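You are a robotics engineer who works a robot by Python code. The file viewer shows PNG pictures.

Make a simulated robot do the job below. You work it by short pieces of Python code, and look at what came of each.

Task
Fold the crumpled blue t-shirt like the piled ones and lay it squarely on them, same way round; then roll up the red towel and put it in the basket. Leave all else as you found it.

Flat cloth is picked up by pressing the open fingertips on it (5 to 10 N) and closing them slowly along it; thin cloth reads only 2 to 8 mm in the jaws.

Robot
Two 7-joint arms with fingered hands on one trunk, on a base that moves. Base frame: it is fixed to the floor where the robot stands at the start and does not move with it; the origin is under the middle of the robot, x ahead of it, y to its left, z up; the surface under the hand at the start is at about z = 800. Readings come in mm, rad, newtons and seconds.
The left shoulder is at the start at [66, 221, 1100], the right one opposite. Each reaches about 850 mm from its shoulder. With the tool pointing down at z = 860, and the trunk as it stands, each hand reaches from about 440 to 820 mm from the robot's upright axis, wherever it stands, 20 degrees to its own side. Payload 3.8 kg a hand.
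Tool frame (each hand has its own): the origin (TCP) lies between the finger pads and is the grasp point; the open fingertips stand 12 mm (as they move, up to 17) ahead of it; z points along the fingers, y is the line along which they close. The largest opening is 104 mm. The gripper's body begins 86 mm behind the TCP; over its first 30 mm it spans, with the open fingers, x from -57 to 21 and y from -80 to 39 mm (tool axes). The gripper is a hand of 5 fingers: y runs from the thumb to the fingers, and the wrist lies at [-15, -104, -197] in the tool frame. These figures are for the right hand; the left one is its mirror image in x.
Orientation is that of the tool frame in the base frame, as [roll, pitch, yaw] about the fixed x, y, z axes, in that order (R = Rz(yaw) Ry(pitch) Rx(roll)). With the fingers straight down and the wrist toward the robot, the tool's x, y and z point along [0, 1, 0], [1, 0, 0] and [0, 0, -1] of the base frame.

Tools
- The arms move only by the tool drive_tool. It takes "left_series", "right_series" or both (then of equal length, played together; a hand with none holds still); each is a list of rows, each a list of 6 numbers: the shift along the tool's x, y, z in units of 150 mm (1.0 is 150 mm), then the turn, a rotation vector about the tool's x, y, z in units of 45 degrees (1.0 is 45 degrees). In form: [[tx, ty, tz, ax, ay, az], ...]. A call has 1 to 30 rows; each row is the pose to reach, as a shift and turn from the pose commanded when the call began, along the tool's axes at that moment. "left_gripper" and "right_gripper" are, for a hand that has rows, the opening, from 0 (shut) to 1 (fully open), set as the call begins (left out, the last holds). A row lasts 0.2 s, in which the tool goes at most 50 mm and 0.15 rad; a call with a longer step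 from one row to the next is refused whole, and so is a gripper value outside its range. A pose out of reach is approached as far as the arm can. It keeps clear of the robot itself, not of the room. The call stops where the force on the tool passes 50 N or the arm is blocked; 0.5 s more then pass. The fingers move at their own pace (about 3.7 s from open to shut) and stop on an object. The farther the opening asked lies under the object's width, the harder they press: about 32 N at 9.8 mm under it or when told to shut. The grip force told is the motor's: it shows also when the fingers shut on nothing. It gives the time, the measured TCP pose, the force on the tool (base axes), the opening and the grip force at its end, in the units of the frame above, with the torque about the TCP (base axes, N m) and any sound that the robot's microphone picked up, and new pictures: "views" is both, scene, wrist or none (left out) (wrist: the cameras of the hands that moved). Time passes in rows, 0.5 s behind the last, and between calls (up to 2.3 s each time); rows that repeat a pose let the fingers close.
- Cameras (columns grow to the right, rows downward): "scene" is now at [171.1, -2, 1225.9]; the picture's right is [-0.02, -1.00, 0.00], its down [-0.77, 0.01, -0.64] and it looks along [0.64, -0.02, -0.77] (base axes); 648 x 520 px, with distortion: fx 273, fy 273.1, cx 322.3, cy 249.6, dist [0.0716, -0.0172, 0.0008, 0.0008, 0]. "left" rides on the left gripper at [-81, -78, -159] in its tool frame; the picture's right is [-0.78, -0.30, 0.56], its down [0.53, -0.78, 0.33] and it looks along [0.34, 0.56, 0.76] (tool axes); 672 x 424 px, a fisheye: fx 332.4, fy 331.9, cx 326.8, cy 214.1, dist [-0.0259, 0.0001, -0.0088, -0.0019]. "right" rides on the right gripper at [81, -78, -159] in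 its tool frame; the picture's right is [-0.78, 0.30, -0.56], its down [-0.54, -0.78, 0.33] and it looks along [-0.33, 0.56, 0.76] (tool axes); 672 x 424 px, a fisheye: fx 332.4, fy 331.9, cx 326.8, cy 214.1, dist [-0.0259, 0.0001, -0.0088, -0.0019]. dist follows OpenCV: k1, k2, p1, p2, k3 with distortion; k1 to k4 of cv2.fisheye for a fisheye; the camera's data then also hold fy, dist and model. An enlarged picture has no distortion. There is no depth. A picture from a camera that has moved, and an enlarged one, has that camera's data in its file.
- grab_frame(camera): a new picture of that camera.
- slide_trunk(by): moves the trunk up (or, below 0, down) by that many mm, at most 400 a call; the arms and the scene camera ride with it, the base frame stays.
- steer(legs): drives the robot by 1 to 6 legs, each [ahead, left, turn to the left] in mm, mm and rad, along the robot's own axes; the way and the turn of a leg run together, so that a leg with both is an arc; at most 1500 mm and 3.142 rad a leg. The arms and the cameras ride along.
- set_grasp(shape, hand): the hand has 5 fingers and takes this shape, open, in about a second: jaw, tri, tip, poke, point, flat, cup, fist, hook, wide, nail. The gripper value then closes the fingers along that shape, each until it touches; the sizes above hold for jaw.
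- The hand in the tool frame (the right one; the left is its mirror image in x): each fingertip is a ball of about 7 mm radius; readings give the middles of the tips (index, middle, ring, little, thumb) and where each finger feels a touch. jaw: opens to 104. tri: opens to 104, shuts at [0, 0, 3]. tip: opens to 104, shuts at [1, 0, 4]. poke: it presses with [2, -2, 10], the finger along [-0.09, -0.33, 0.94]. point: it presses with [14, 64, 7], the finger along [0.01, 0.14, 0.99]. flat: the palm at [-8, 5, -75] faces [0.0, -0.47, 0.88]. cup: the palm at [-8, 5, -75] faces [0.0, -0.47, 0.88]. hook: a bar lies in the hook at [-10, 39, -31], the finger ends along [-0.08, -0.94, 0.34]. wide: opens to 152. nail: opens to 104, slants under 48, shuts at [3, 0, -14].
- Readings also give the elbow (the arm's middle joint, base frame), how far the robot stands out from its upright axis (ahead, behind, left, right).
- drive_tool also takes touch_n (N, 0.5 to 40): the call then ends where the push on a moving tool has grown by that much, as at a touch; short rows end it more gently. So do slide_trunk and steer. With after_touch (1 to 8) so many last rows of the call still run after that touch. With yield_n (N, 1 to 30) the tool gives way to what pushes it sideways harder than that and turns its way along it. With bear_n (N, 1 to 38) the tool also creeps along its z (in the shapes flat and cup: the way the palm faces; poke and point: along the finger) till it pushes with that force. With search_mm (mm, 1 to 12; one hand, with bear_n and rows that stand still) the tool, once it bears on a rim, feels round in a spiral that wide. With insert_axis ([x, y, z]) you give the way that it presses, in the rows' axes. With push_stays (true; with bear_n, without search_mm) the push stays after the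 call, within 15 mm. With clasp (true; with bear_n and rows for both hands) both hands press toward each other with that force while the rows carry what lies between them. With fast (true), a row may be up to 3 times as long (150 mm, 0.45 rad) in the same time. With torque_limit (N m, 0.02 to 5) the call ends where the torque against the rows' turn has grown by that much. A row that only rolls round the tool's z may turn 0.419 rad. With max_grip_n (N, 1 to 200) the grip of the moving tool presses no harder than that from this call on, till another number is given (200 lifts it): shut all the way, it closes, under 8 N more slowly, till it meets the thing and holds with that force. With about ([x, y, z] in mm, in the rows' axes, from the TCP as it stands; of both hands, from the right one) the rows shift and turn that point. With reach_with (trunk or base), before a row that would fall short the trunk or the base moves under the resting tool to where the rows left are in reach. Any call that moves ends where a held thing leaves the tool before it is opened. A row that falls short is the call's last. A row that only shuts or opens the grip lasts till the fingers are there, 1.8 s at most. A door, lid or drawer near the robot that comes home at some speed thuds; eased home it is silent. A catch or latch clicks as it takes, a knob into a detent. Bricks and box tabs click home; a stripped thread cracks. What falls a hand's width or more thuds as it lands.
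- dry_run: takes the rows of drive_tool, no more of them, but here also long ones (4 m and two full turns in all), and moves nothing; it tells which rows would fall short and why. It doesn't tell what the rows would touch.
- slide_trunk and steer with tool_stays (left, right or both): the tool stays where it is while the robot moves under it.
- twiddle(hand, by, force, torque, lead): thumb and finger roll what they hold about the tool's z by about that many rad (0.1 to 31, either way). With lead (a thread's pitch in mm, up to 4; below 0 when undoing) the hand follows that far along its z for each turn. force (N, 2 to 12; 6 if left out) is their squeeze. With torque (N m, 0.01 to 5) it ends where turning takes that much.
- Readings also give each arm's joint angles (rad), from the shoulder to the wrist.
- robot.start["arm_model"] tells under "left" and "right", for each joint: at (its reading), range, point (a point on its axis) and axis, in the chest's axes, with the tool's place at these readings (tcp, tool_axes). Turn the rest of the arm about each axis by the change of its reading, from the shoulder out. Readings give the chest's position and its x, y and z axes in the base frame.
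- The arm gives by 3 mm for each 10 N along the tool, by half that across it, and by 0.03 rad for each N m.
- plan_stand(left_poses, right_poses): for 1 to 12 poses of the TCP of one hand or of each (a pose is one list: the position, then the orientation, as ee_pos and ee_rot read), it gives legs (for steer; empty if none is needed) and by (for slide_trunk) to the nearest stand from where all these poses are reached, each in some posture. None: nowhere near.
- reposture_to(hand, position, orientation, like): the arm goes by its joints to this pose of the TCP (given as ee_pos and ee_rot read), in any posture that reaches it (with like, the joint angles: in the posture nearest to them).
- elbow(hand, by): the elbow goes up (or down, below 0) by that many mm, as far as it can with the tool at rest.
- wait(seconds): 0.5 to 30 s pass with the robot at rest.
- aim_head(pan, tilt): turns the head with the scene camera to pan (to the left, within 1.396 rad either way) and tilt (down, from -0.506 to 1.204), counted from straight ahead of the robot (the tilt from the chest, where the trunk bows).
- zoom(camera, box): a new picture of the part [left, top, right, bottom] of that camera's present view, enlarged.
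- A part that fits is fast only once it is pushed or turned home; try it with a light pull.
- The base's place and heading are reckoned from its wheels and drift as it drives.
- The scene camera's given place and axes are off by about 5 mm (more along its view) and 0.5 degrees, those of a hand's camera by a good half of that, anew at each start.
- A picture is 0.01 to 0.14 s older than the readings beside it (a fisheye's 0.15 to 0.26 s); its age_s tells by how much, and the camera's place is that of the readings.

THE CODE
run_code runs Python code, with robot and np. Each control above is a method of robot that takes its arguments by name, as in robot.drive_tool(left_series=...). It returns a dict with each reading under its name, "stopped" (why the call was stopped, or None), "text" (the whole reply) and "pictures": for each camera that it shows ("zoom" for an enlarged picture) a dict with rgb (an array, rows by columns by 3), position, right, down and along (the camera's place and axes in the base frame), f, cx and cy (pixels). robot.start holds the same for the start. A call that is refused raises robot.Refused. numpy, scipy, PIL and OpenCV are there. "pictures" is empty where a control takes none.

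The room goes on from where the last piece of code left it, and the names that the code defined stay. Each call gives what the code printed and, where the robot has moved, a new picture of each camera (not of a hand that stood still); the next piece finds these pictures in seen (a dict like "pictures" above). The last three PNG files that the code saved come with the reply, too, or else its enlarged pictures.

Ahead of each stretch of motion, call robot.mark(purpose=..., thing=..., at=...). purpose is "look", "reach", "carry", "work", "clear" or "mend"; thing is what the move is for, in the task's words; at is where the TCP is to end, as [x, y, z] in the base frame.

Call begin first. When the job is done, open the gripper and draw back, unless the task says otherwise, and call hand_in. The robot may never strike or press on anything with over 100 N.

Request:
begin()

```text
The code runs in /workdir/runs/start0.
time: 0.0
left_ee_pos: [440.8, 190.5, 1048.9]
left_ee_rot: [-3.136, -0.004, 1.569]
left_contact_force: [0.0, 0.0, 0.0]
left_moment: [0.0, 0.0, 0.0]
left_grip_width: 103.7
left_gripper_force: 0.1
left_shape: jaw
left_fingertips: [[-6.2, 57.3, 3.3], [10.6, 58.8, 4.0], [28.0, 60.1, -0.8], [43.0, 56.7, -18.8], [0.0, -58.9, 2.6]]
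left_joint angles: [1.26, 0.86, -0.483, 2.3, 1.093, -2.014, 0.937]
left_elbow: [253.9, 434.0, 1026.0]
right_ee_pos: [551.7, -180.8, 974.3]
right_ee_rot: [-3.141, -0.002, 1.578]
right_contact_force: [0.0, 0.0, 0.0]
right_moment: [0.0, 0.0, 0.0]
right_grip_width: 103.7
right_gripper_force: 0.0
right_shape: jaw
right_fingertips: [[6.2, 58.3, 2.3], [-11.1, 59.1, 4.6], [-28.1, 58.6, 0.5], [-43.4, 57.7, -19.2], [-0.8, -58.0, 2.0]]
right_joint angles: [0.922, 0.269, -0.225, 1.99, 0.312, -1.988, 0.337]
right_elbow: [275.0, -292.1, 908.0]
trunk travel left (down, up): [-183.0, 273.0]
robot x, y, heading: [-1.1, 3.2, -0.002]
stands out: [630.0, 320.0, 510.0, 360.0]
chest position: [26.8, 0.0, 1107.9]
chest axes: [[0.9808, 0.0, -0.195], [0.0, 1.0, 0.0], [0.195, 0.0, 0.9808]]
head pan, tilt: [-0.024, 0.677]
at 0 s; pictures: scene, right, left
```

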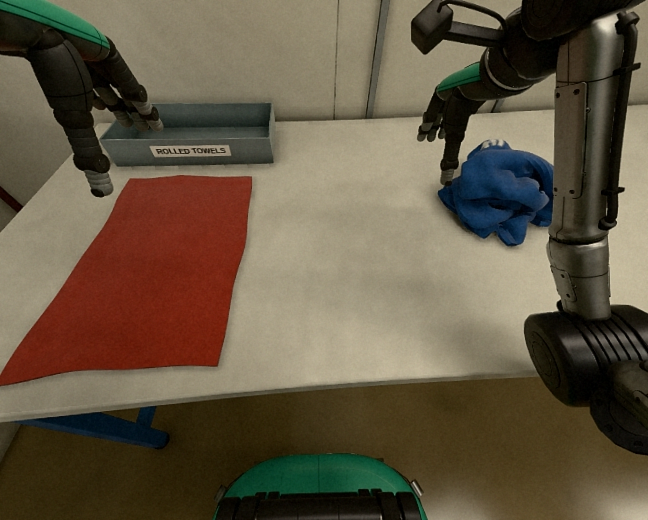

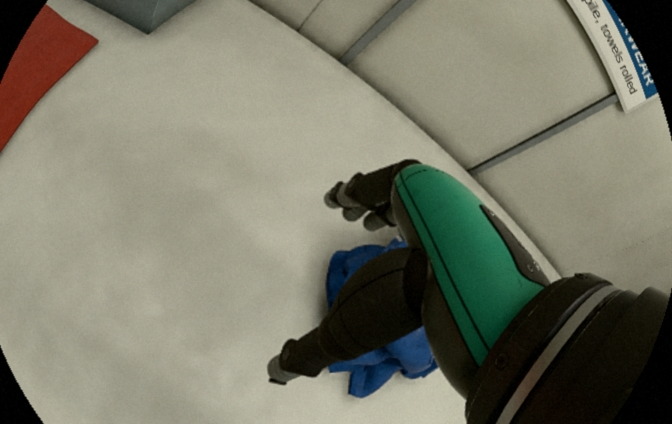

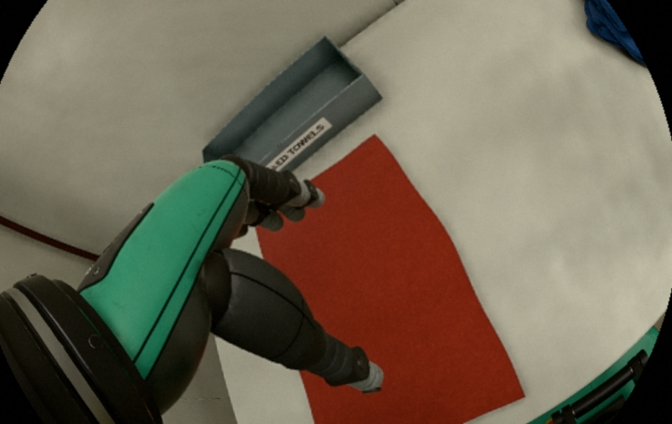

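```python
import json
print(robot.start.keys())
for k,v in robot.start['pictures']['scene'].items():
    if k!='rgb': print(k,v)
print(robot.start['arm_model'])
robot.mark(purpose="look", thing="pile of t-shirts", at=[551.7,-180.8,974.3])
r=robot.aim_head(pan=-0.75, tilt=0.55)
print(r['text'])
```

```text
dict_keys(['stopped', 'text', 'time', 'left_ee_pos', 'left_ee_rot', 'left_contact_force', 'left_moment', 'left_grip_width', 'left_gripper_force', 'left_shape', 'left_fingertips', 'left_joint angles', 'left_elbow', 'right_ee_pos', 'right_ee_rot', 'right_contact_force', 'right_moment', 'right_grip_width', 'right_gripper_force', 'right_shape', 'right_fingertips', 'right_joint angles', 'right_elbow', 'trunk travel left (down, up)', 'robot x, y, heading', 'stands out', 'chest position', 'chest axes', 'head pan, tilt', 'pictures', 'arm_model'])
position [ 171.1   -2.  1225.9]
right [-0.0233 -0.9997  0.0047]
down [-0.7664  0.0148 -0.6422]
along [ 0.6419 -0.0185 -0.7665]
f 273.0
cx 322.3
cy 249.6
fy 273.1
dist [ 0.0716 -0.0172  0.0008  0.0008  0.    ]
model radial
age_s 0.05
{'left': {'at': [1.25943, 0.86132, -0.48328, 2.30052, 1.09205, -2.01446, 0.93794], 'range': [[-1.15192, 2.96706], [-0.40143, 2.56563], [-2.56563, 2.56563], [0.03491, 2.51327], [-2.86234, 2.86234], [-2.00713, 2.00713], [-3.00197, 3.00197]], 'point': [[39.6, 152.0, 0.2], [39.6, 221.1, 0.2], [94.0, 287.5, -17.3], [238.7, 433.7, -36.3], [268.4, 367.7, 45.3], [277.1, 204.5, 197.1], [317.9, 204.7, 160.3]], 'axis': [[0.0, -1.0, 0.0], [0.3061, 0.0, 0.952], [-0.6202, -0.7587, 0.1994], [0.4973, -0.5768, -0.648], [-0.0388, 0.7314, -0.6808], [-0.5402, -0.5886, -0.6015], [-0.7426, -0.0029, 0.6697]], 'slides': [False, False, False, False, False, False, False], 'tcp': [417.1, 190.3, 23.3], 'tool_axes': [[0.0002, 1.0, 0.0045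], [0.9818, -0.0011, 0.1901], [0.1901, 0.0044, -0.9818]]}, 'right': {'at': [0.92101, 0.2693, -0.2255, 1.98933, 0.31259, -1.98741, 0.33755], 'range': [[-1.15192, 2.96706], [-0.40143, 2.56563], [-2.56563, 2.56563], [0.03491, 2.51327], [-2.86234, 2.86234], [-2.00713, 2.00713], [-3.00197, 3.00197]], 'point': [[39.6, -152.1, 0.2], [39.6, -221.1, 0.2], [106.9, -244.4, -50.9], [282.7, -292.5, -148.1], [339.4, -265.1, -59.2], [399.6, -197.0, 144.5], [440.6, -196.7, 107.9]], 'axis': [[0.0, -1.0, 0.0], [-0.6048, 0.0, -0.7964], [0.7677, -0.2661, -0.583], [-0.0713, -0.9396, 0.3348], [0.2699, 0.305, 0.9133], [0.2275, -0.9419, 0.2473], [0.7464, 0.0055, -0.6655]], 'slides': [False, False, False, False, False, False, False], 'tcp': [540.5, -181.0, -28.5], 'tool_axes': [[-0.0075, 1.0, -0.0002], [0.9807, 0.0074, 0.1956], [0.1956, 0.0013, -0.9807]]}}
time: 1.5
left_ee_pos: [440.8, 190.5, 1048.9]
left_ee_rot: [-3.136, -0.005, 1.569]
left_contact_force: [0.0, -0.1, 0.0]
left_moment: [0.01, 0.0, 0.0]
left_grip_width: 103.7
left_gripper_force: 0.0
left_shape: jaw
left_fingertips: [[-6.2, 57.3, 3.3], [10.6, 58.8, 4.0], [28.0, 60.1, -0.8], [43.0, 56.7, -18.8], [0.0, -58.9, 2.6]]
left_joint angles: [1.26, 0.86, -0.483, 2.3, 1.093, -2.014, 0.937]
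left_elbow: [253.9, 434.0, 1026.0]
right_ee_pos: [551.7, -180.8, 974.4]
right_ee_rot: [-3.141, -0.002, 1.578]
right_contact_force: [-0.1, -0.1, 0.3]
right_moment: [0.01, 0.0, 0.0]
right_grip_width: 103.7
right_gripper_force: 0.1
right_shape: jaw
right_fingertips: [[6.2, 58.3, 2.3], [-11.1, 59.1, 4.6], [-28.1, 58.6, 0.5], [-43.4, 57.7, -19.2], [-0.8, -58.0, 2.0]]
right_joint angles: [0.922, 0.269, -0.225, 1.99, 0.312, -1.988, 0.337]
right_elbow: [275.0, -292.1, 908.0]
trunk travel left (down, up): [-183.0, 273.0]
robot x, y, heading: [-1.1, 3.2, -0.002]
stands out: [630.0, 320.0, 510.0, 360.0]
chest position: [26.8, 0.0, 1107.9]
chest axes: [[0.9808, 0.0, -0.1949], [0.0, 1.0, 0.0], [0.1949, 0.0, 0.9808]]
head pan, tilt: [-0.75, 0.552]
at 1 s; pictures: scene
```

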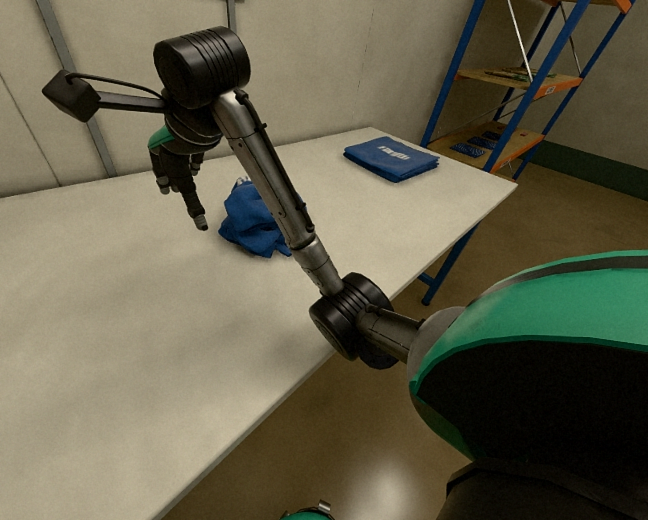

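```python
import cv2
from PIL import Image
from scipy.spatial.transform import Rotation as Rot
def ray(pic,u,v):
    f=pic['f']; fy=pic.get('fy',f); cx=pic['cx']; cy=pic['cy']
    K=np.array([[f,0,cx],[0,fy,cy],[0,0,1.]])
    d=pic.get('dist',None); m=pic.get('model',None)
    p=np.array([[[u,v]]],float)
    if d is None or m is None:
        x,y=(u-cx)/f,(v-cy)/fy
    elif m=='radial':
        x,y=cv2.undistortPointsIter(p,K,np.array(d,float),None,None,(3,100,1e-9))[0,0]
    else:
        x,y=cv2.fisheye.undistortPoints(p,K,np.array(d,float)[:4])[0,0]
    r=x*np.array(pic['right'])+y*np.array(pic['down'])+np.array(pic['along'])
    return r/np.linalg.norm(r)
def gp(pic,u,v,z=800):
    r=ray(pic,u,v); p=np.array(pic['position'],float)
    return p+r*(z-p[2])/r[2]
def proj(pic,P):
    P=np.atleast_2d(np.array(P,float))-np.array(pic['position'],float)
    C=np.stack([P@np.array(pic['right']),P@np.array(pic['down']),P@np.array(pic['along'])],1)
    f=pic['f']; fy=pic.get('fy',f); cx=pic['cx']; cy=pic['cy']
    d=pic.get('dist',None); m=pic.get('model',None)
    if d is None or m is None:
        return np.stack([cx+f*C[:,0]/C[:,2],cy+fy*C[:,1]/C[:,2]],1)
    if m=='radial':
        x=C[:,0]/C[:,2];y=C[:,1]/C[:,2]; r2=x*x+y*y
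        k1,k2,p1,p2,k3=d
        s=1+k1*r2+k2*r2**2+k3*r2**3
        u=cx+f*(x*s+2*p1*x*y+p2*(r2+2*x*x)); v=cy+fy*(y*s+p1*(r2+2*y*y)+2*p2*x*y)
        bad=(C[:,2]<=0)|(r2>3.2)
        u[bad]=-100; v[bad]=-100
        return np.stack([u,v],1)
    rr=np.hypot(C[:,0],C[:,1]); th=np.arctan2(rr,C[:,2])
    td=th*(1+d[0]*th**2+d[1]*th**4+d[2]*th**6+d[3]*th**8)
    u=cx+f*td*C[:,0]/np.maximum(rr,1e-9); v=cy+fy*td*C[:,1]/np.maximum(rr,1e-9)
    bad=th>1.4
    u[bad]=-100; v[bad]=-100
    return np.stack([u,v],1)
def ortho(pic,x0,x1,y0,y1,z=800,s=1.0,grid=50,fn=None,gain=1.0):
    # top view: up = +x, left = +y
    H=int((x1-x0)*s); W=int((y1-y0)*s)
    X=x1-(np.arange(H)+.5)/s; Y=y1-(np.arange(W)+.5)/s
    XX,YY=np.meshgrid(X,Y,indexing='ij')
    uv=proj(pic,np.stack([XX.ravel(),YY.ravel(),np.full(XX.size,z)],1)).astype(np.float32)
    im=cv2.remap(np.ascontiguousarray(pic['rgb']),uv[:,0].reshape(H,W),uv[:,1].reshape(H,W),cv2.INTER_CUBIC)
    im=np.clip(im.astype(float)*gain,0,255).astype(np.uint8)
    if grid:
        ov=im.copy()
        for x in range(int(np.ceil(x0/grid))*grid,int(x1)+1,grid):
            r=int((x1-x)*s); cv2.line(ov,(0,r),(W,r),(255,255,0),1)
        for y in range(int(np.ceil(y0/grid))*grid,int(y1)+1,grid):
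            c=int((y1-y)*s); cv2.line(ov,(c,0),(c,H),(255,255,0),1)
        im=cv2.addWeighted(ov,0.25,im,0.75,0)
        for x in range(int(np.ceil(x0/grid))*grid,int(x1)+1,grid):
            r=int((x1-x)*s); cv2.putText(im,str(x),(2,r-2),cv2.FONT_HERSHEY_SIMPLEX,0.4,(255,0,255),1)
        for y in range(int(np.ceil(y0/grid))*grid,int(y1)+1,grid):
            c=int((y1-y)*s); cv2.putText(im,str(y),(c+2,12),cv2.FONT_HERSHEY_SIMPLEX,0.35,(255,0,255),1)
    if fn: Image.fromarray(im).save(fn)
    return im
S0=robot.start['pictures']['scene']
S1=seen['scene']
z1=robot.zoom(camera='scene',box=[335,115,447,205])['pictures']['zoom']
z2=robot.zoom(camera='scene',box=[200,165,320,265])['pictures']['zoom']
print({k:v for k,v in z1.items() if k!='rgb'}, z1['rgb'].shape)
for n,p in dict(tl=(129,179),tr=(252,176),br=(218,366),bl=(0,384),edge1=(0,420),edge2=(530,375),far1=(280,121),far2=(640,105),b1=(117,166),b2=(273,163)).items():
    print(n,gp(S0,*p).round())
for n,p in dict(c1=(370,126),c2=(517,185),e=(153,519),e2=(0,197),p1=(343,153),p2=(396,183),p3=(438,165)).items():
    print(n,gp(S1,*p).round())
```

```text
{'position': array([ 153. ,  -63.2, 1241.1]), 'right': array([-0.6693, -0.731 ,  0.133 ]), 'down': array([-0.5416,  0.3574, -0.7609]), 'along': array([ 0.5086, -0.5813, -0.6351]), 'f': 1599.9, 'cx': -72.3, 'cy': 776.9, 'age_s': 0.03} (520, 648, 3)
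tl [766. 463. 800.]
tr [780. 164. 800.]
br [307. 147. 800.]
bl [297. 435. 800.]
edge1 [253. 405. 800.]
edge2 [ 289. -303.  800.]
far1 [1080.  114.  800.]
far2 [ 1131. -1074.   800.]
b1 [822. 515. 800.]
b2 [839. 116. 800.]
c1 [ 1180. -1464.   800.]
c2 [  358. -1459.   800.]
e [277.  -8. 800.]
e2 [1079.   51.  800.]
p1 [  952. -1001.   800.]
p2 [ 642. -979.  800.]
p3 [  654. -1323.   800.]
at 1 s; pictures: 004_zoom.png, 005_zoom.png
```

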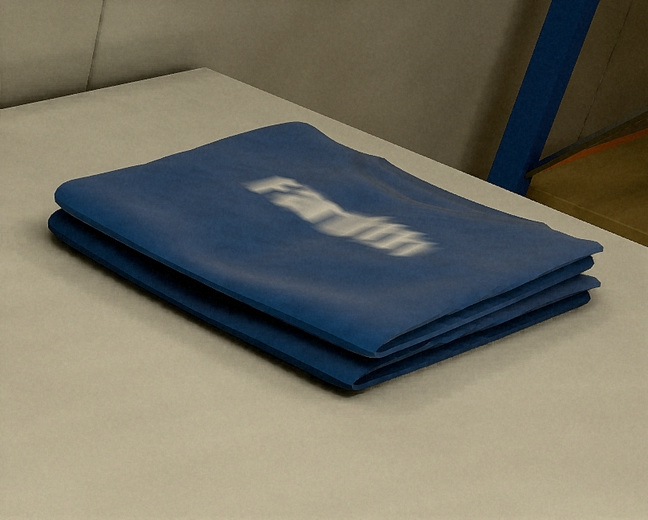

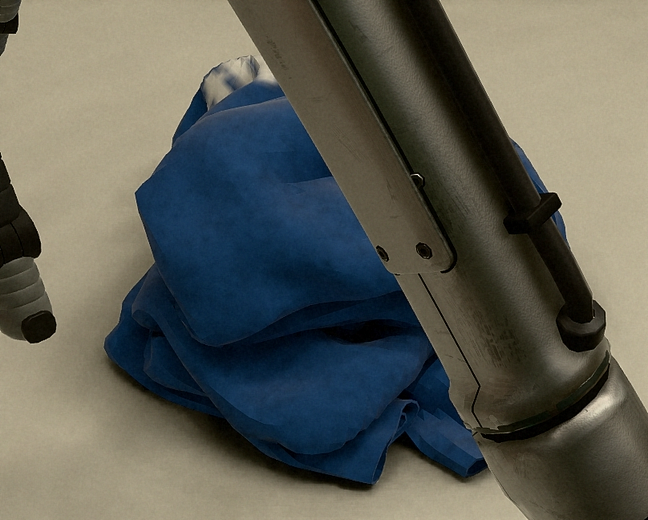

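```python
ortho(z1,550,1050,-1400,-900,z=835,s=1.6,fn='a.png',gain=1.6)
ortho(S1,200,1250,-1550,100,z=800,s=0.6,grid=100,fn='b.png',gain=1.3)
zz=robot.zoom(camera='right',box=[552,0,672,120])['pictures']['zoom']
Image.fromarray(zz['rgb']).save('c.png')
```

```text
at 1 s; pictures: a.png, b.png, c.png
```

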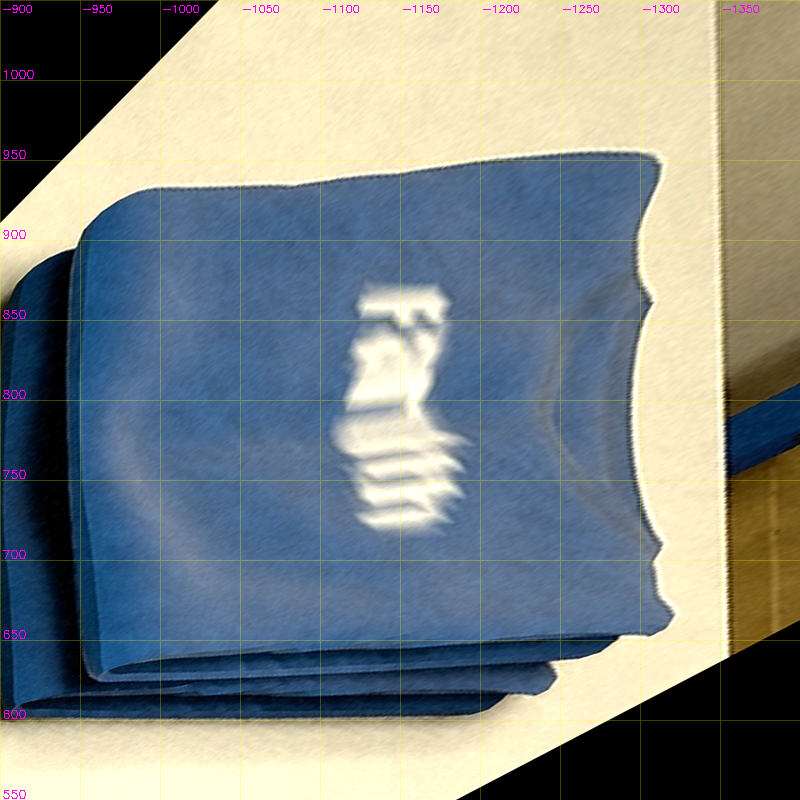

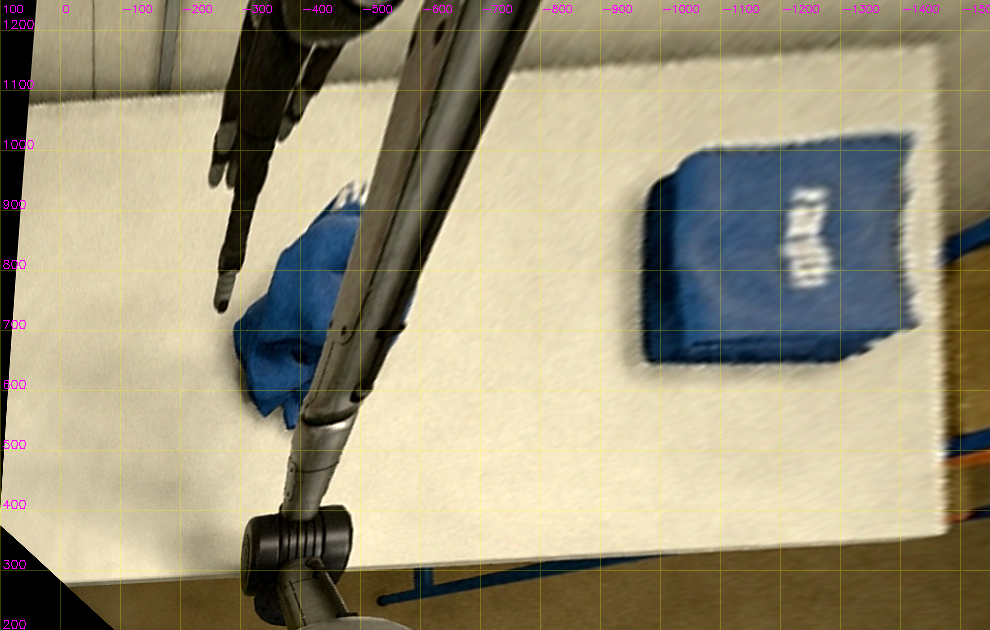

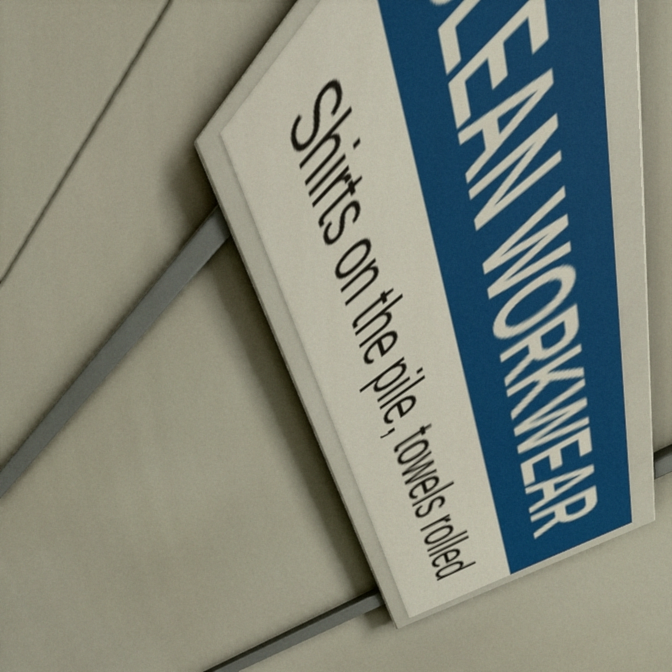

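```python
ST={}
def upd(r):
    for k,v in r.items():
        if k not in('pictures','text'): ST[k]=v
    return r
def brief(r=None):
    if r is not None: upd(r)
    print('t',ST['time'],'stop',ST['stopped'],'base',ST['robot x, y, heading'],'chest',ST['chest position'])
    for h in('left','right'):
        print(' ',h,np.round(ST[h+'_ee_pos'],1),np.round(ST[h+'_ee_rot'],3),'F',ST[h+'_contact_force'],'w',ST[h+'_grip_width'],'gf',ST[h+'_gripper_force'],'elb',np.round(ST[h+'_elbow']),'q',np.round(ST[h+'_joint angles'],2))
    if r is not None:
        for l in r['text'].split('\n'):
            k=l.split(':')[0]
            if k not in ST or 'touch' in k or 'sound' in k: print('   |',l)
robot.mark(purpose="reach", thing="crumpled blue t-shirt", at=[560,-550,1130])
r=robot.slide_trunk(by=160); brief(r); print(r['chest axes'], r['trunk travel left (down, up)'])
r=robot.steer(legs=[[10,-400,0.056]]); brief(r); print(r['chest axes'],r['stands out'])
r=robot.aim_head(pan=0, tilt=0.75); brief(r)
```

```text
t 4.0 stop None base [-1.1, 3.2, -0.002] chest [-19.1, 0.1, 1271.8]
  left [ 441.1  190.2 1208.3] [-3.133 -0.004  1.569] F [0.0, 0.4, 0.2] w 103.7 gf 0.1 elb [ 222.  416. 1182.] q [ 1.08  0.78 -0.51  2.16  0.96 -1.97  0.82]
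  right [ 552.  -181.3 1132.8] [ 3.141 -0.007  1.58 ] F [0.0, 0.1, -0.1] w 103.7 gf 0.0 elb [ 241. -287. 1089.] q [ 0.82  0.25 -0.25  1.8   0.3  -1.86  0.3 ]
[[0.9993, 0.0, -0.0363], [0.0, 1.0, 0.0], [0.0363, 0.0, 0.9993]] [-343.0, 113.0]
t 6.9 stop None base [23.8, -402.2, 0.072] chest [4.7, -401.1, 1271.8]
  left [ 450.  -179.1 1208.8] [-3.133e+00 -3.000e-03  1.641e+00] F [0.0, 0.2, 0.1] w 103.7 gf 0.1 elb [ 216.   28. 1183.] q [ 1.08  0.78 -0.51  2.16  0.96 -1.97  0.82]
  right [ 586.7 -541.4 1134. ] [ 3.14e+00 -2.00e-03  1.65e+00] F [0.0, 0.3, -0.2] w 103.7 gf 0.1 elb [ 285. -671. 1089.] q [ 0.82  0.25 -0.25  1.81  0.3  -1.87  0.31]
[[0.9968, 0.0707, -0.0361], [-0.0708, 0.9975, -0.0017], [0.0359, 0.0043, 0.9993]] [630.0, 320.0, 500.0, 350.0]
t 8.4 stop None base [23.8, -402.1, 0.072] chest [4.5, -403.1, 1271.8]
  left [ 450.3 -181.2 1209.4] [-3.133 -0.005  1.64 ] F [0.0, 0.0, 0.3] w 103.7 gf 0.0 elb [ 216.   28. 1183.] q [ 1.08  0.78 -0.51  2.16  0.96 -1.97  0.82]
  right [ 586.6 -543.5 1133.8] [ 3.14e+00 -3.00e-03  1.65e+00] F [-0.2, 0.0, -0.1] w 103.7 gf 0.0 elb [ 285. -671. 1090.] q [ 0.82  0.25 -0.25  1.81  0.3  -1.87  0.31]
at 8 s; pictures: scene, right, left
```

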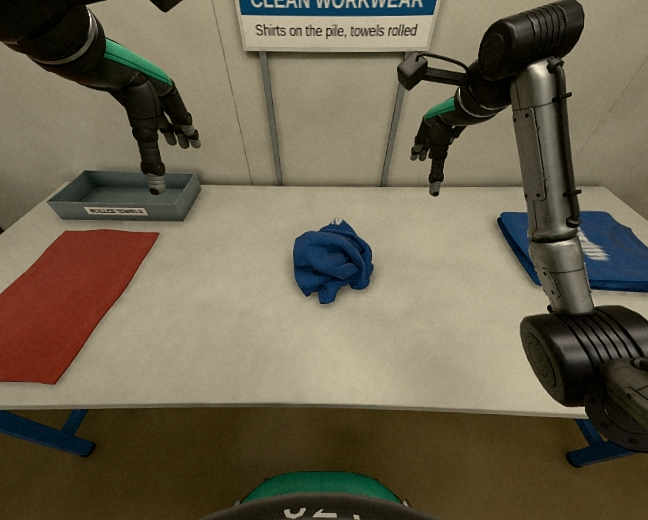

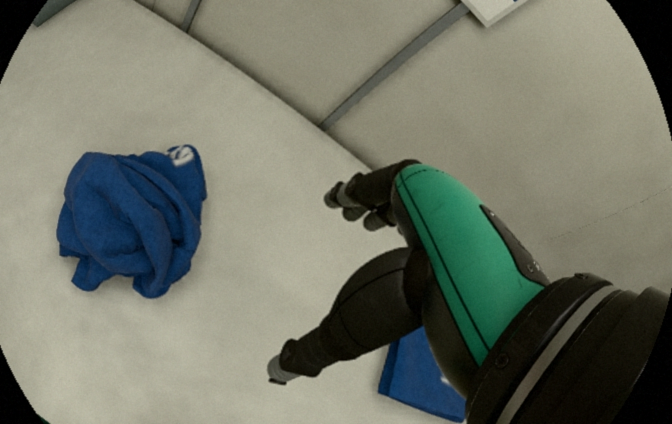

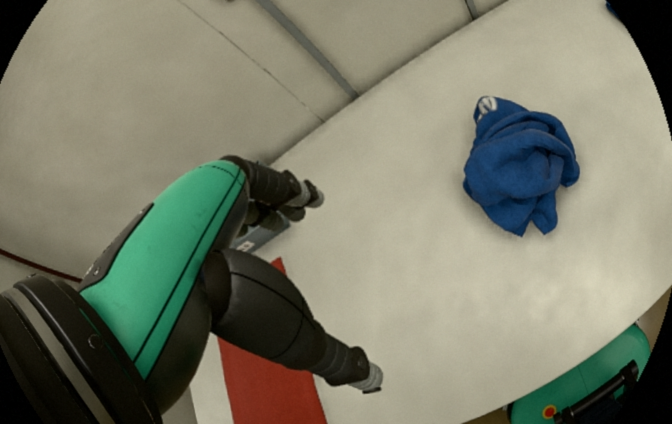

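```python
def zoom(cam,box,fn=None,gain=1.0,gamma=1.0,scale=1.0):
    p=robot.zoom(camera=cam,box=[int(b) for b in box])['pictures']['zoom']
    if fn: save(p['rgb'],fn,gain,gamma,scale)
    return p
def save(im,fn,gain=1.0,gamma=1.0,scale=1.0):
    im=np.clip(255*(im.astype(float)*gain/255)**gamma,0,255).astype(np.uint8)
    if scale!=1: im=cv2.resize(im,None,fx=scale,fy=scale,interpolation=cv2.INTER_CUBIC)
    Image.fromarray(im).save(fn)
S2=seen['scene']
za=zoom('scene',[275,212,392,308],'a.png',1.6,0.8,1.5)
zb=zoom('right',[45,135,220,305],'b.png',1.6,0.8,1.4)
zc=zoom('left',[445,88,600,243],'c.png',1.6,0.8,1.4)
for p in [(0,409),(320,405),(585,417),(200,185),(603,186)]: print(gp(S2,*p).round())
print(S2['position'])
```

```text
[260. 229. 800.]
[ 296. -378.  800.]
[ 321. -874.  800.]
[1060.  163.  800.]
[ 1145. -1396.   800.]
[ 124.7 -394.8 1405. ]
at 8 s; pictures: a.png, b.png, c.png
```

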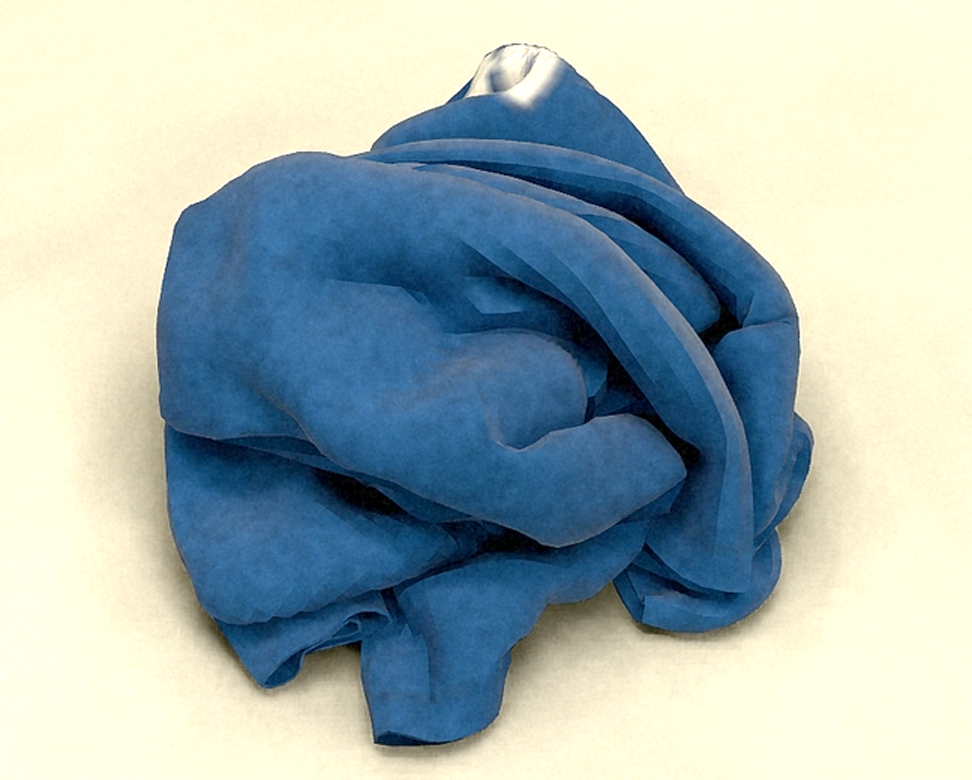

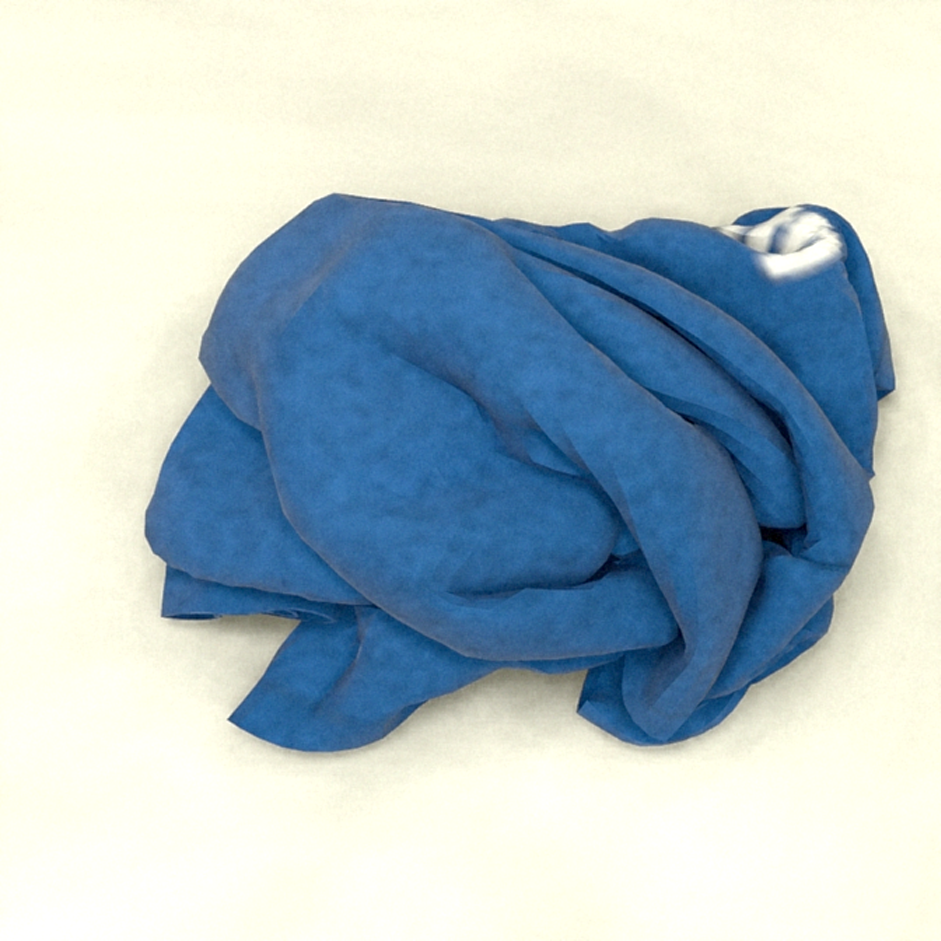

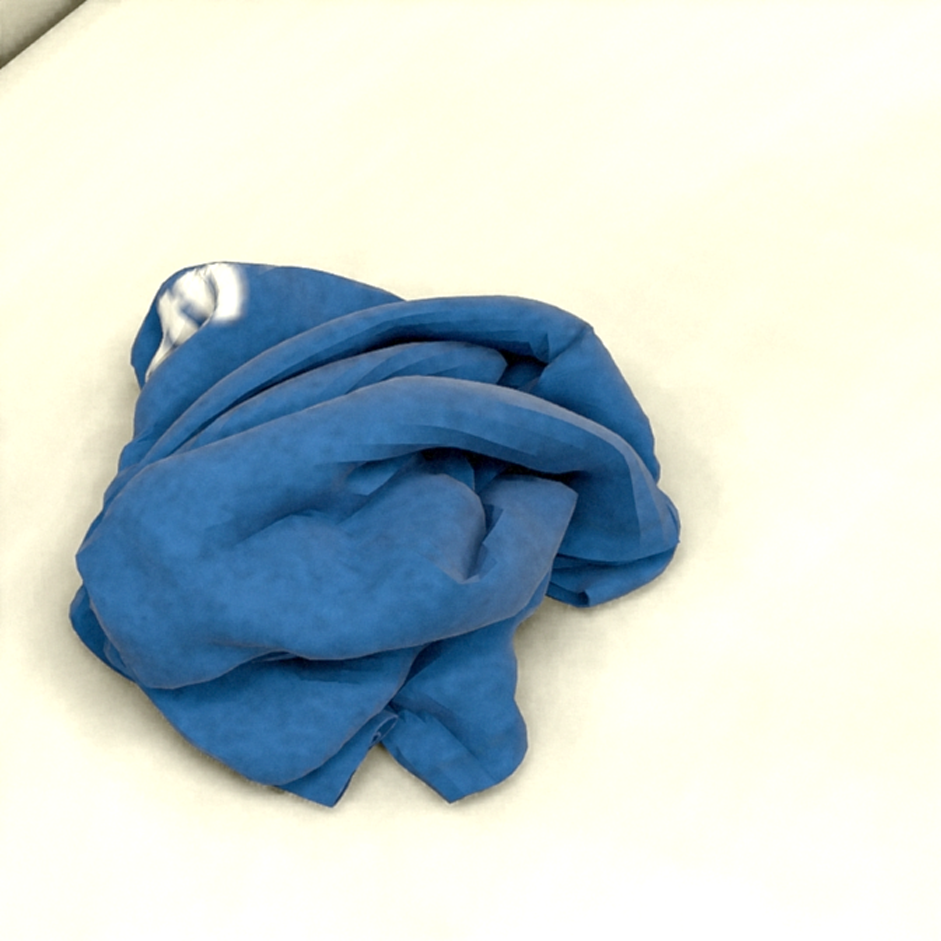

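```python
def tri(obs):
    A=np.zeros((3,3)); b=np.zeros(3)
    for pic,u,v in obs:
        d=ray(pic,u,v); p=np.array(pic['position'],float); M=np.eye(3)-np.outer(d,d); A+=M; b+=M@p
    X=np.linalg.solve(A,b)
    res=[np.linalg.norm((np.eye(3)-np.outer(ray(pic,u,v),ray(pic,u,v)))@(X-pic['position'])) for pic,u,v in obs]
    return X.round(1),np.round(res,1)
print('corner A',tri([(za,373/1.5,742/1.5),(zb,229/1.4,720/1.4),(zc,449/1.4,803/1.4)]))
print('corner B',tri([(za,268/1.5,688/1.5),(zb,162/1.4,617/1.4),(zc,333/1.4,807/1.4)]))
print('corner C',tri([(za,641/1.5,624/1.5),(zb,577/1.4,711/1.4),(zc,587/1.4,607/1.4)]))
print('top',tri([(za,686/1.5,470/1.5),(zb,680/1.4,635/1.4),(zc,577/1.4,492/1.4)]))
def crop(pic,box,fn,scale=3,gain=1.8,gamma=0.8):
    save(pic['rgb'][box[1]:box[3],box[0]:box[2]],fn,gain,gamma,scale)
zd=zoom('scene',[292,270,352,312],'a.png',2.2,0.8,1.5)
ze=zoom('left',[490,195,565,243],'b.png',2.2,0.8,1.5)
zf=zoom('right',[62,245,172,305],'c.png',2.2,0.8,1.5)
```

```text
corner A (array([ 505.8, -361.4,  827.2]), array([4.6, 5.2, 9. ]))
corner B (array([ 522.2, -326.8,  828.6]), array([4.8, 5.1, 9.2]))
corner C (array([ 553.5, -441.1,  831. ]), array([4.8, 5.1, 9.4]))
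top (array([ 584.4, -452.7,  869.7]), array([ 5.4,  5.9, 10.9]))
at 8 s; pictures: a.png, b.png, c.png
```

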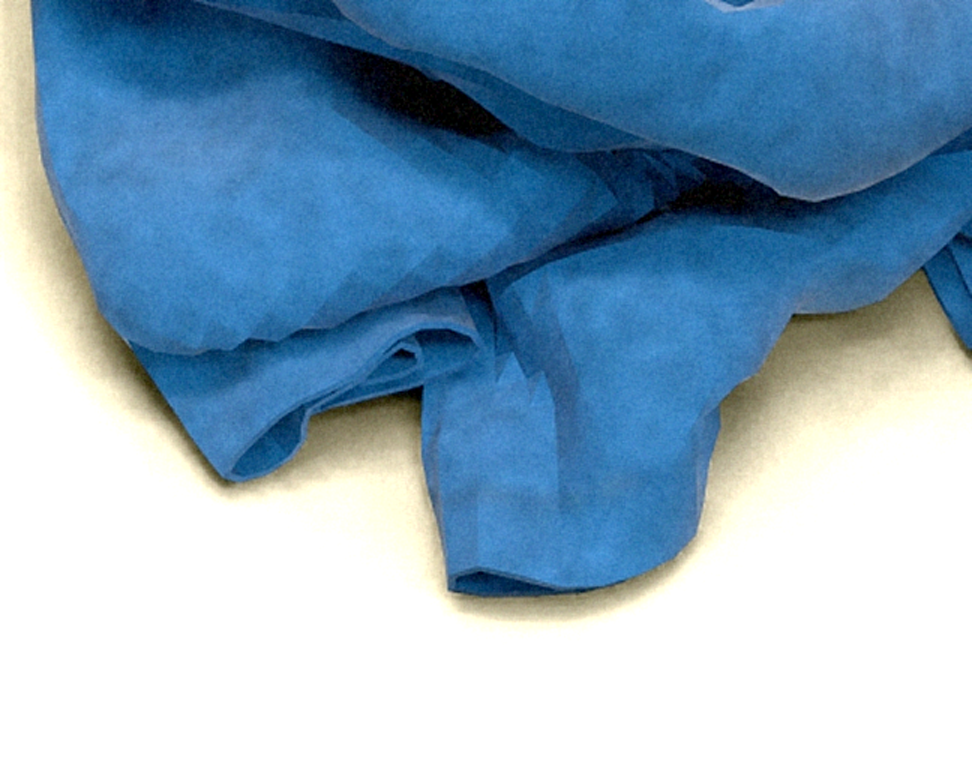

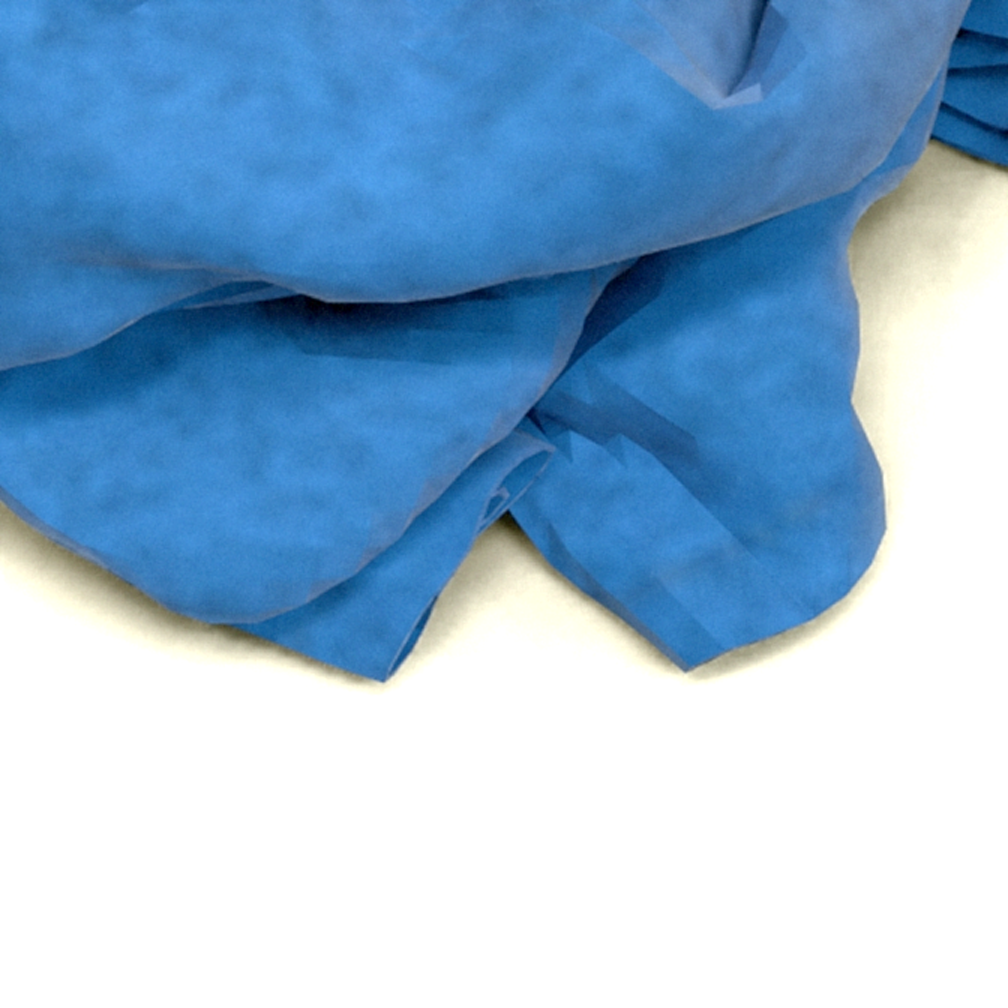

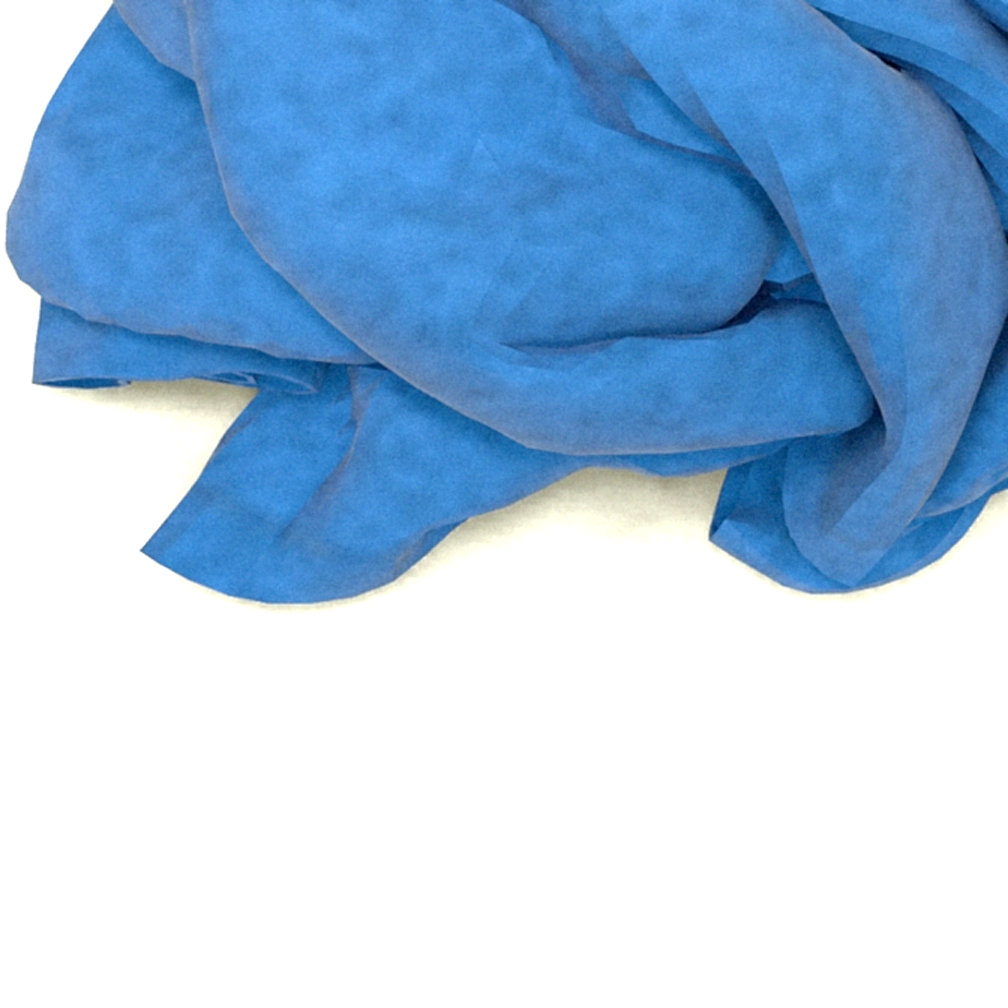

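```python
from scipy.spatial.transform import Slerp
AM=robot.start['arm_model']
def Rof(h): return Rot.from_euler('xyz',ST[h+'_ee_rot']).as_matrix()
def Pof(h): return np.array(ST[h+'_ee_pos'],float)
R0=np.array([[0,1,0],[1,0,0],[0,0,-1.]]).T
def Rz(d): return Rot.from_euler('z',d,degrees=True).as_matrix()
def Ry(d): return Rot.from_euler('y',d,degrees=True).as_matrix()
def Rx(d): return Rot.from_euler('x',d,degrees=True).as_matrix()
def down(yaw=0,fwd=0,side=0):
    # yaw: azimuth of tool y (thumb->fingers); fwd: fingers lean toward that azimuth; side: lean to the left of it
    return Rz(yaw)@Ry(-fwd)@Rx(side)@R0
def fk(h,q):
    m=AM[h]; R=np.eye(3); t=np.zeros(3); pts=[]; axs=[]
    for i in range(7):
        a=np.array(m['axis'][i]); a=a/np.linalg.norm(a); p=np.array(m['point'][i])
        pts.append(R@p+t); axs.append(R@a)
        Ri=Rot.from_rotvec(a*(q[i]-m['at'][i])).as_matrix()
        t=R@(p-Ri@p)+t; R=R@Ri
    return R@np.array(m['tcp'])+t, R@np.array(m['tool_axes']).T, np.array(pts), np.array(axs)
def chest(): return np.array(ST['chest position'],float), np.array(ST['chest axes']).T
def ik(h,P,R,q0=None,ch=None,it=80):
    cp,cR=ch if ch is not None else chest()
    Pt=cR.T@(np.array(P,float)-cp); Rt=cR.T@R
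    q=np.array(ST[h+'_joint angles'] if q0 is None else q0,float); rg=np.array(AM[h]['range'])
    for k in range(it):
        p,Rr,pts,axs=fk(h,q)
        e=np.r_[(Pt-p)/300,Rot.from_matrix(Rt@Rr.T).as_rotvec()]
        if np.linalg.norm(e)<1e-3: break
        J=np.vstack([np.cross(axs,p-pts).T/300,axs.T])
        w=np.ones(7)
        for _ in range(3):
            Jw=J*w; dq=w*(Jw.T@np.linalg.solve(Jw@Jw.T+0.003*np.eye(6),e))
            hit=((q+dq<rg[:,0])&(q<=rg[:,0]+1e-6))|((q+dq>rg[:,1])&(q>=rg[:,1]-1e-6))
            if not hit.any(): break
            w[hit]=0
        n=np.abs(dq).max()
        if n>0.25: dq*=0.25/n
        q=np.clip(q+dq,rg[:,0],rg[:,1])
    p,Rr,pts,axs=fk(h,q)
    return q,np.linalg.norm(Pt-p),np.linalg.norm(Rot.from_matrix(Rt@Rr.T).as_rotvec()),(cR@pts.T).T+cp
def dense(h,wps,round_mm=40,start=None):
    P=[Pof(h) if start is None else np.array(start[0],float)]; Rs=[Rof(h) if start is None else start[1]]
    for w in wps:
        P.append(np.array(w[0],float)); Rs.append(Rs[-1] if w[1] is None else w[1])
    P=np.array(P); RR=Rot.from_matrix(np.array(Rs))
    seg=[max(np.linalg.norm(P[i+1]-P[i]),(RR[i+1]*RR[i].inv()).magnitude()*333,1e-3) for i in range(len(P)-1)]
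    return P,RR,np.array(seg)
def plan(left=None,right=None,step=40,n=None,round_mm=40,ease=True,hold=0):
    D={h:dense(h,w) for h,w in(('left',left),('right',right)) if w is not None}
    segs=[d[2] for d in D.values()]
    same=len(set(len(s) for s in segs))==1
    out={}
    Ls={h:(np.max(segs,0) if same else d[2]) for h,d in D.items()}
    L=max(s.sum() for s in Ls.values())
    if n is None: n=max(2,int(np.ceil(L/step))+(2 if ease else 0))
    v=np.ones(n)
    if ease and n>=5: v[0]=.4;v[1]=.8;v[-1]=.35;v[-2]=.75
    u=np.cumsum(v)/v.sum()
    for h,(P,RR,_) in D.items():
        s=np.r_[0,np.cumsum(Ls[h])]; T=s[-1]; sl=Slerp(s,RR); poses=[]
        for x in u*T:
            x=min(x,T); w=min(round_mm,x,T-x); xs=np.clip(np.linspace(x-w,x+w,9),0,T)
            p=np.stack([np.interp(xs,s,P[:,k]) for k in range(3)],1).mean(0)
            poses.append((p,sl(xs).mean().as_matrix()))
        out[h]=poses+[poses[-1]]*hold
    return out
def rows(h,poses):
    p0,R=Pof(h),Rof(h)
    return [[float(x) for x in np.r_[R.T@(p-p0)/150,Rot.from_matrix(R.T@Rr).as_rotvec()/(np.pi/4)]] for p,Rr in poses]
def play(pl,lg=None,rg=None,verbose=True,**kw):
    n=len(next(iter(pl.values()))); k=int(np.ceil(n/30)); m=int(np.ceil(n/k))
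    for i in range(0,n,m):
        a={h+'_series':rows(h,p[i:i+m]) for h,p in pl.items()}
        if lg is not None and i==0: a['left_gripper']=lg
        if rg is not None and i==0: a['right_gripper']=rg
        r=robot.drive_tool(**a,**kw); upd(r)
        if r['stopped']: break
    if verbose: brief(r)
    return r
def go(left=None,right=None,lg=None,rg=None,step=40,n=None,round_mm=40,ease=True,hold=0,**kw):
    return play(plan(left,right,step,n,round_mm,ease,hold),lg,rg,**kw)
def dry(left=None,right=None,step=40,round_mm=40,full=False):
    pl=plan(left,right,step,None,round_mm)
    n=len(next(iter(pl.values())))
    idx=np.unique(np.round(np.linspace(0,n-1,min(n,30))).astype(int))
    r=robot.dry_run(**{h+'_series':rows(h,[p[i] for i in idx]) for h,p in pl.items()})
    print('dry',len(idx),'rows:',r['text'] if full else '\n'.join(l for l in r['text'].split('\n') if l.split(':')[0] not in ST))
    return r
for h in('left','right'):
    p,R,pts,_=fk(h,ST[h+'_joint angles']); cp,cR=chest(); print(h,cR@p+cp,Pof(h)); print(((cR@pts.T).T+cp).round())
for hz in (820,):
    ims=[ortho(z,460,660,-500,-280,z=hz,s=2.2,grid=20,gain=1.8) for z in (za,zb,zc)]
Image.fromarray(np.hstack(ims)).save('a.png')
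r=dry(right=[([520,-382,900],down(0)),([520,-382,825],None)],full=True)
print(ik('right',[520,-382,825],down(0)))
```

```text
left [ 449.74656145 -180.83714799 1209.68219789] [ 450.3 -181.2 1209.4]
[[  33. -249. 1271.]
 [  28. -180. 1271.]
 [  78. -115. 1239.]
 [ 216.   28. 1183.]
 [ 275.  -27. 1255.]
 [ 346. -174. 1408.]
 [ 379. -171. 1364.]]
right [ 586.08298848 -543.25539637 1133.45293904] [ 586.6 -543.5 1133.8]
[[  55. -552. 1271.]
 [  60. -621. 1271.]
 [ 121. -638. 1210.]
 [ 285. -671. 1089.]
 [ 366. -640. 1156.]
 [ 483. -567. 1331.]
 [ 516. -564. 1287.]]
dry 12 rows: every row is in reach
right fingertips at the last pose, as now bent (base frame): [[578.0, -376.0, 823.0], [579.0, -393.0, 822.0], [579.0, -410.0, 826.0], [577.0, -425.0, 845.0], [461.0, -382.0, 824.0]]
(array([ 0.32883141,  0.05242628, -0.65146653,  1.53288828, -0.21563451,
       -1.25251266,  0.76345185]), np.float64(0.01158105727299637), np.float64(1.1557656431467197e-05), array([[  54.72266   , -552.02349   , 1270.56303   ],
       [  59.59406   , -620.85099   , 1270.55613   ],
       [  85.16235865, -623.62012244, 1186.75424203],
       [ 166.35444974, -610.6962835 ,  997.24981866],
       [ 251.35543305, -543.50156852,  985.86644967],
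       [ 415.57432587, -396.96825934, 1022.20258398],
       [ 448.62945726, -396.98253327,  978.290026  ]]))
at 8 s; pictures: scene, a.png
```

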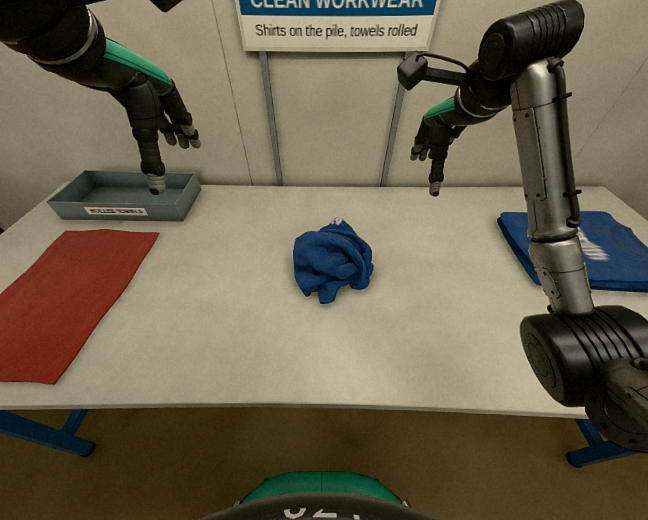

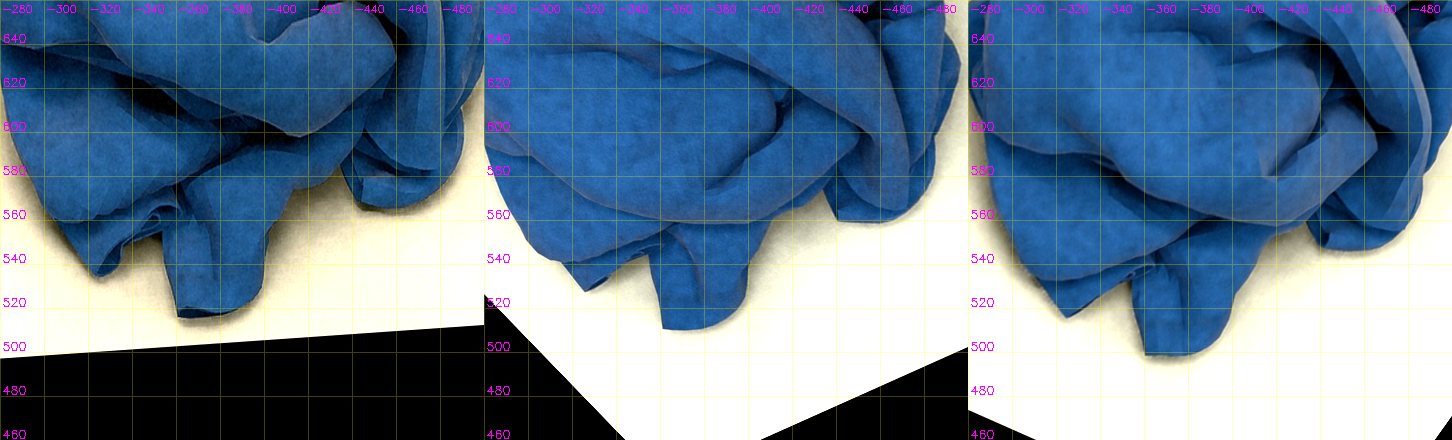

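```python
robot.mark(purpose="reach", thing="corner of the blue t-shirt", at=[520,-376,828])
r=go(right=[([520,-400,960],down(0)),([516,-376,875],None)],rg=0.55)
print(ST['right_fingertips'])
pr=robot.grab_frame(camera='right')['pictures']['right']
uv=proj(pr,[[530,-380,820]])[0]; print(uv)
zr=zoom('right',[uv[0]-90,uv[1]-90,uv[0]+90,min(424,uv[1]+90)],'a.png',1.6,0.8,1.2)
zs=zoom('scene',[275,232,392,328],'b.png',1.6,0.8,1.2)
```

```text
t 10.9 stop None base [23.8, -402.1, 0.072] chest [4.7, -403.0, 1271.4]
  left [ 450.3 -181.  1209.4] [-3.133 -0.005  1.64 ] F [0.2, 0.1, 0.0] w 103.7 gf 0.1 elb [ 216.   28. 1183.] q [ 1.08  0.78 -0.51  2.16  0.96 -1.97  0.82]
  right [ 515.3 -375.3  875.1] [-3.141e+00  2.000e-03  1.576e+00] F [-0.2, 0.2, 0.1] w 57.4 gf 0.1 elb [ 209. -645. 1018.] q [ 0.49  0.19 -0.83  1.66 -0.04 -1.42  0.91]
[[5.5, 35.3, 3.5], [-10.5, 35.5, 3.1], [-26.9, 35.8, 0.3], [-41.7, 38.2, -12.8], [0.3, -35.9, 3.2]]
[292.50430325 275.11713233]
at 11 s; pictures: scene, right, a.png, b.png
```

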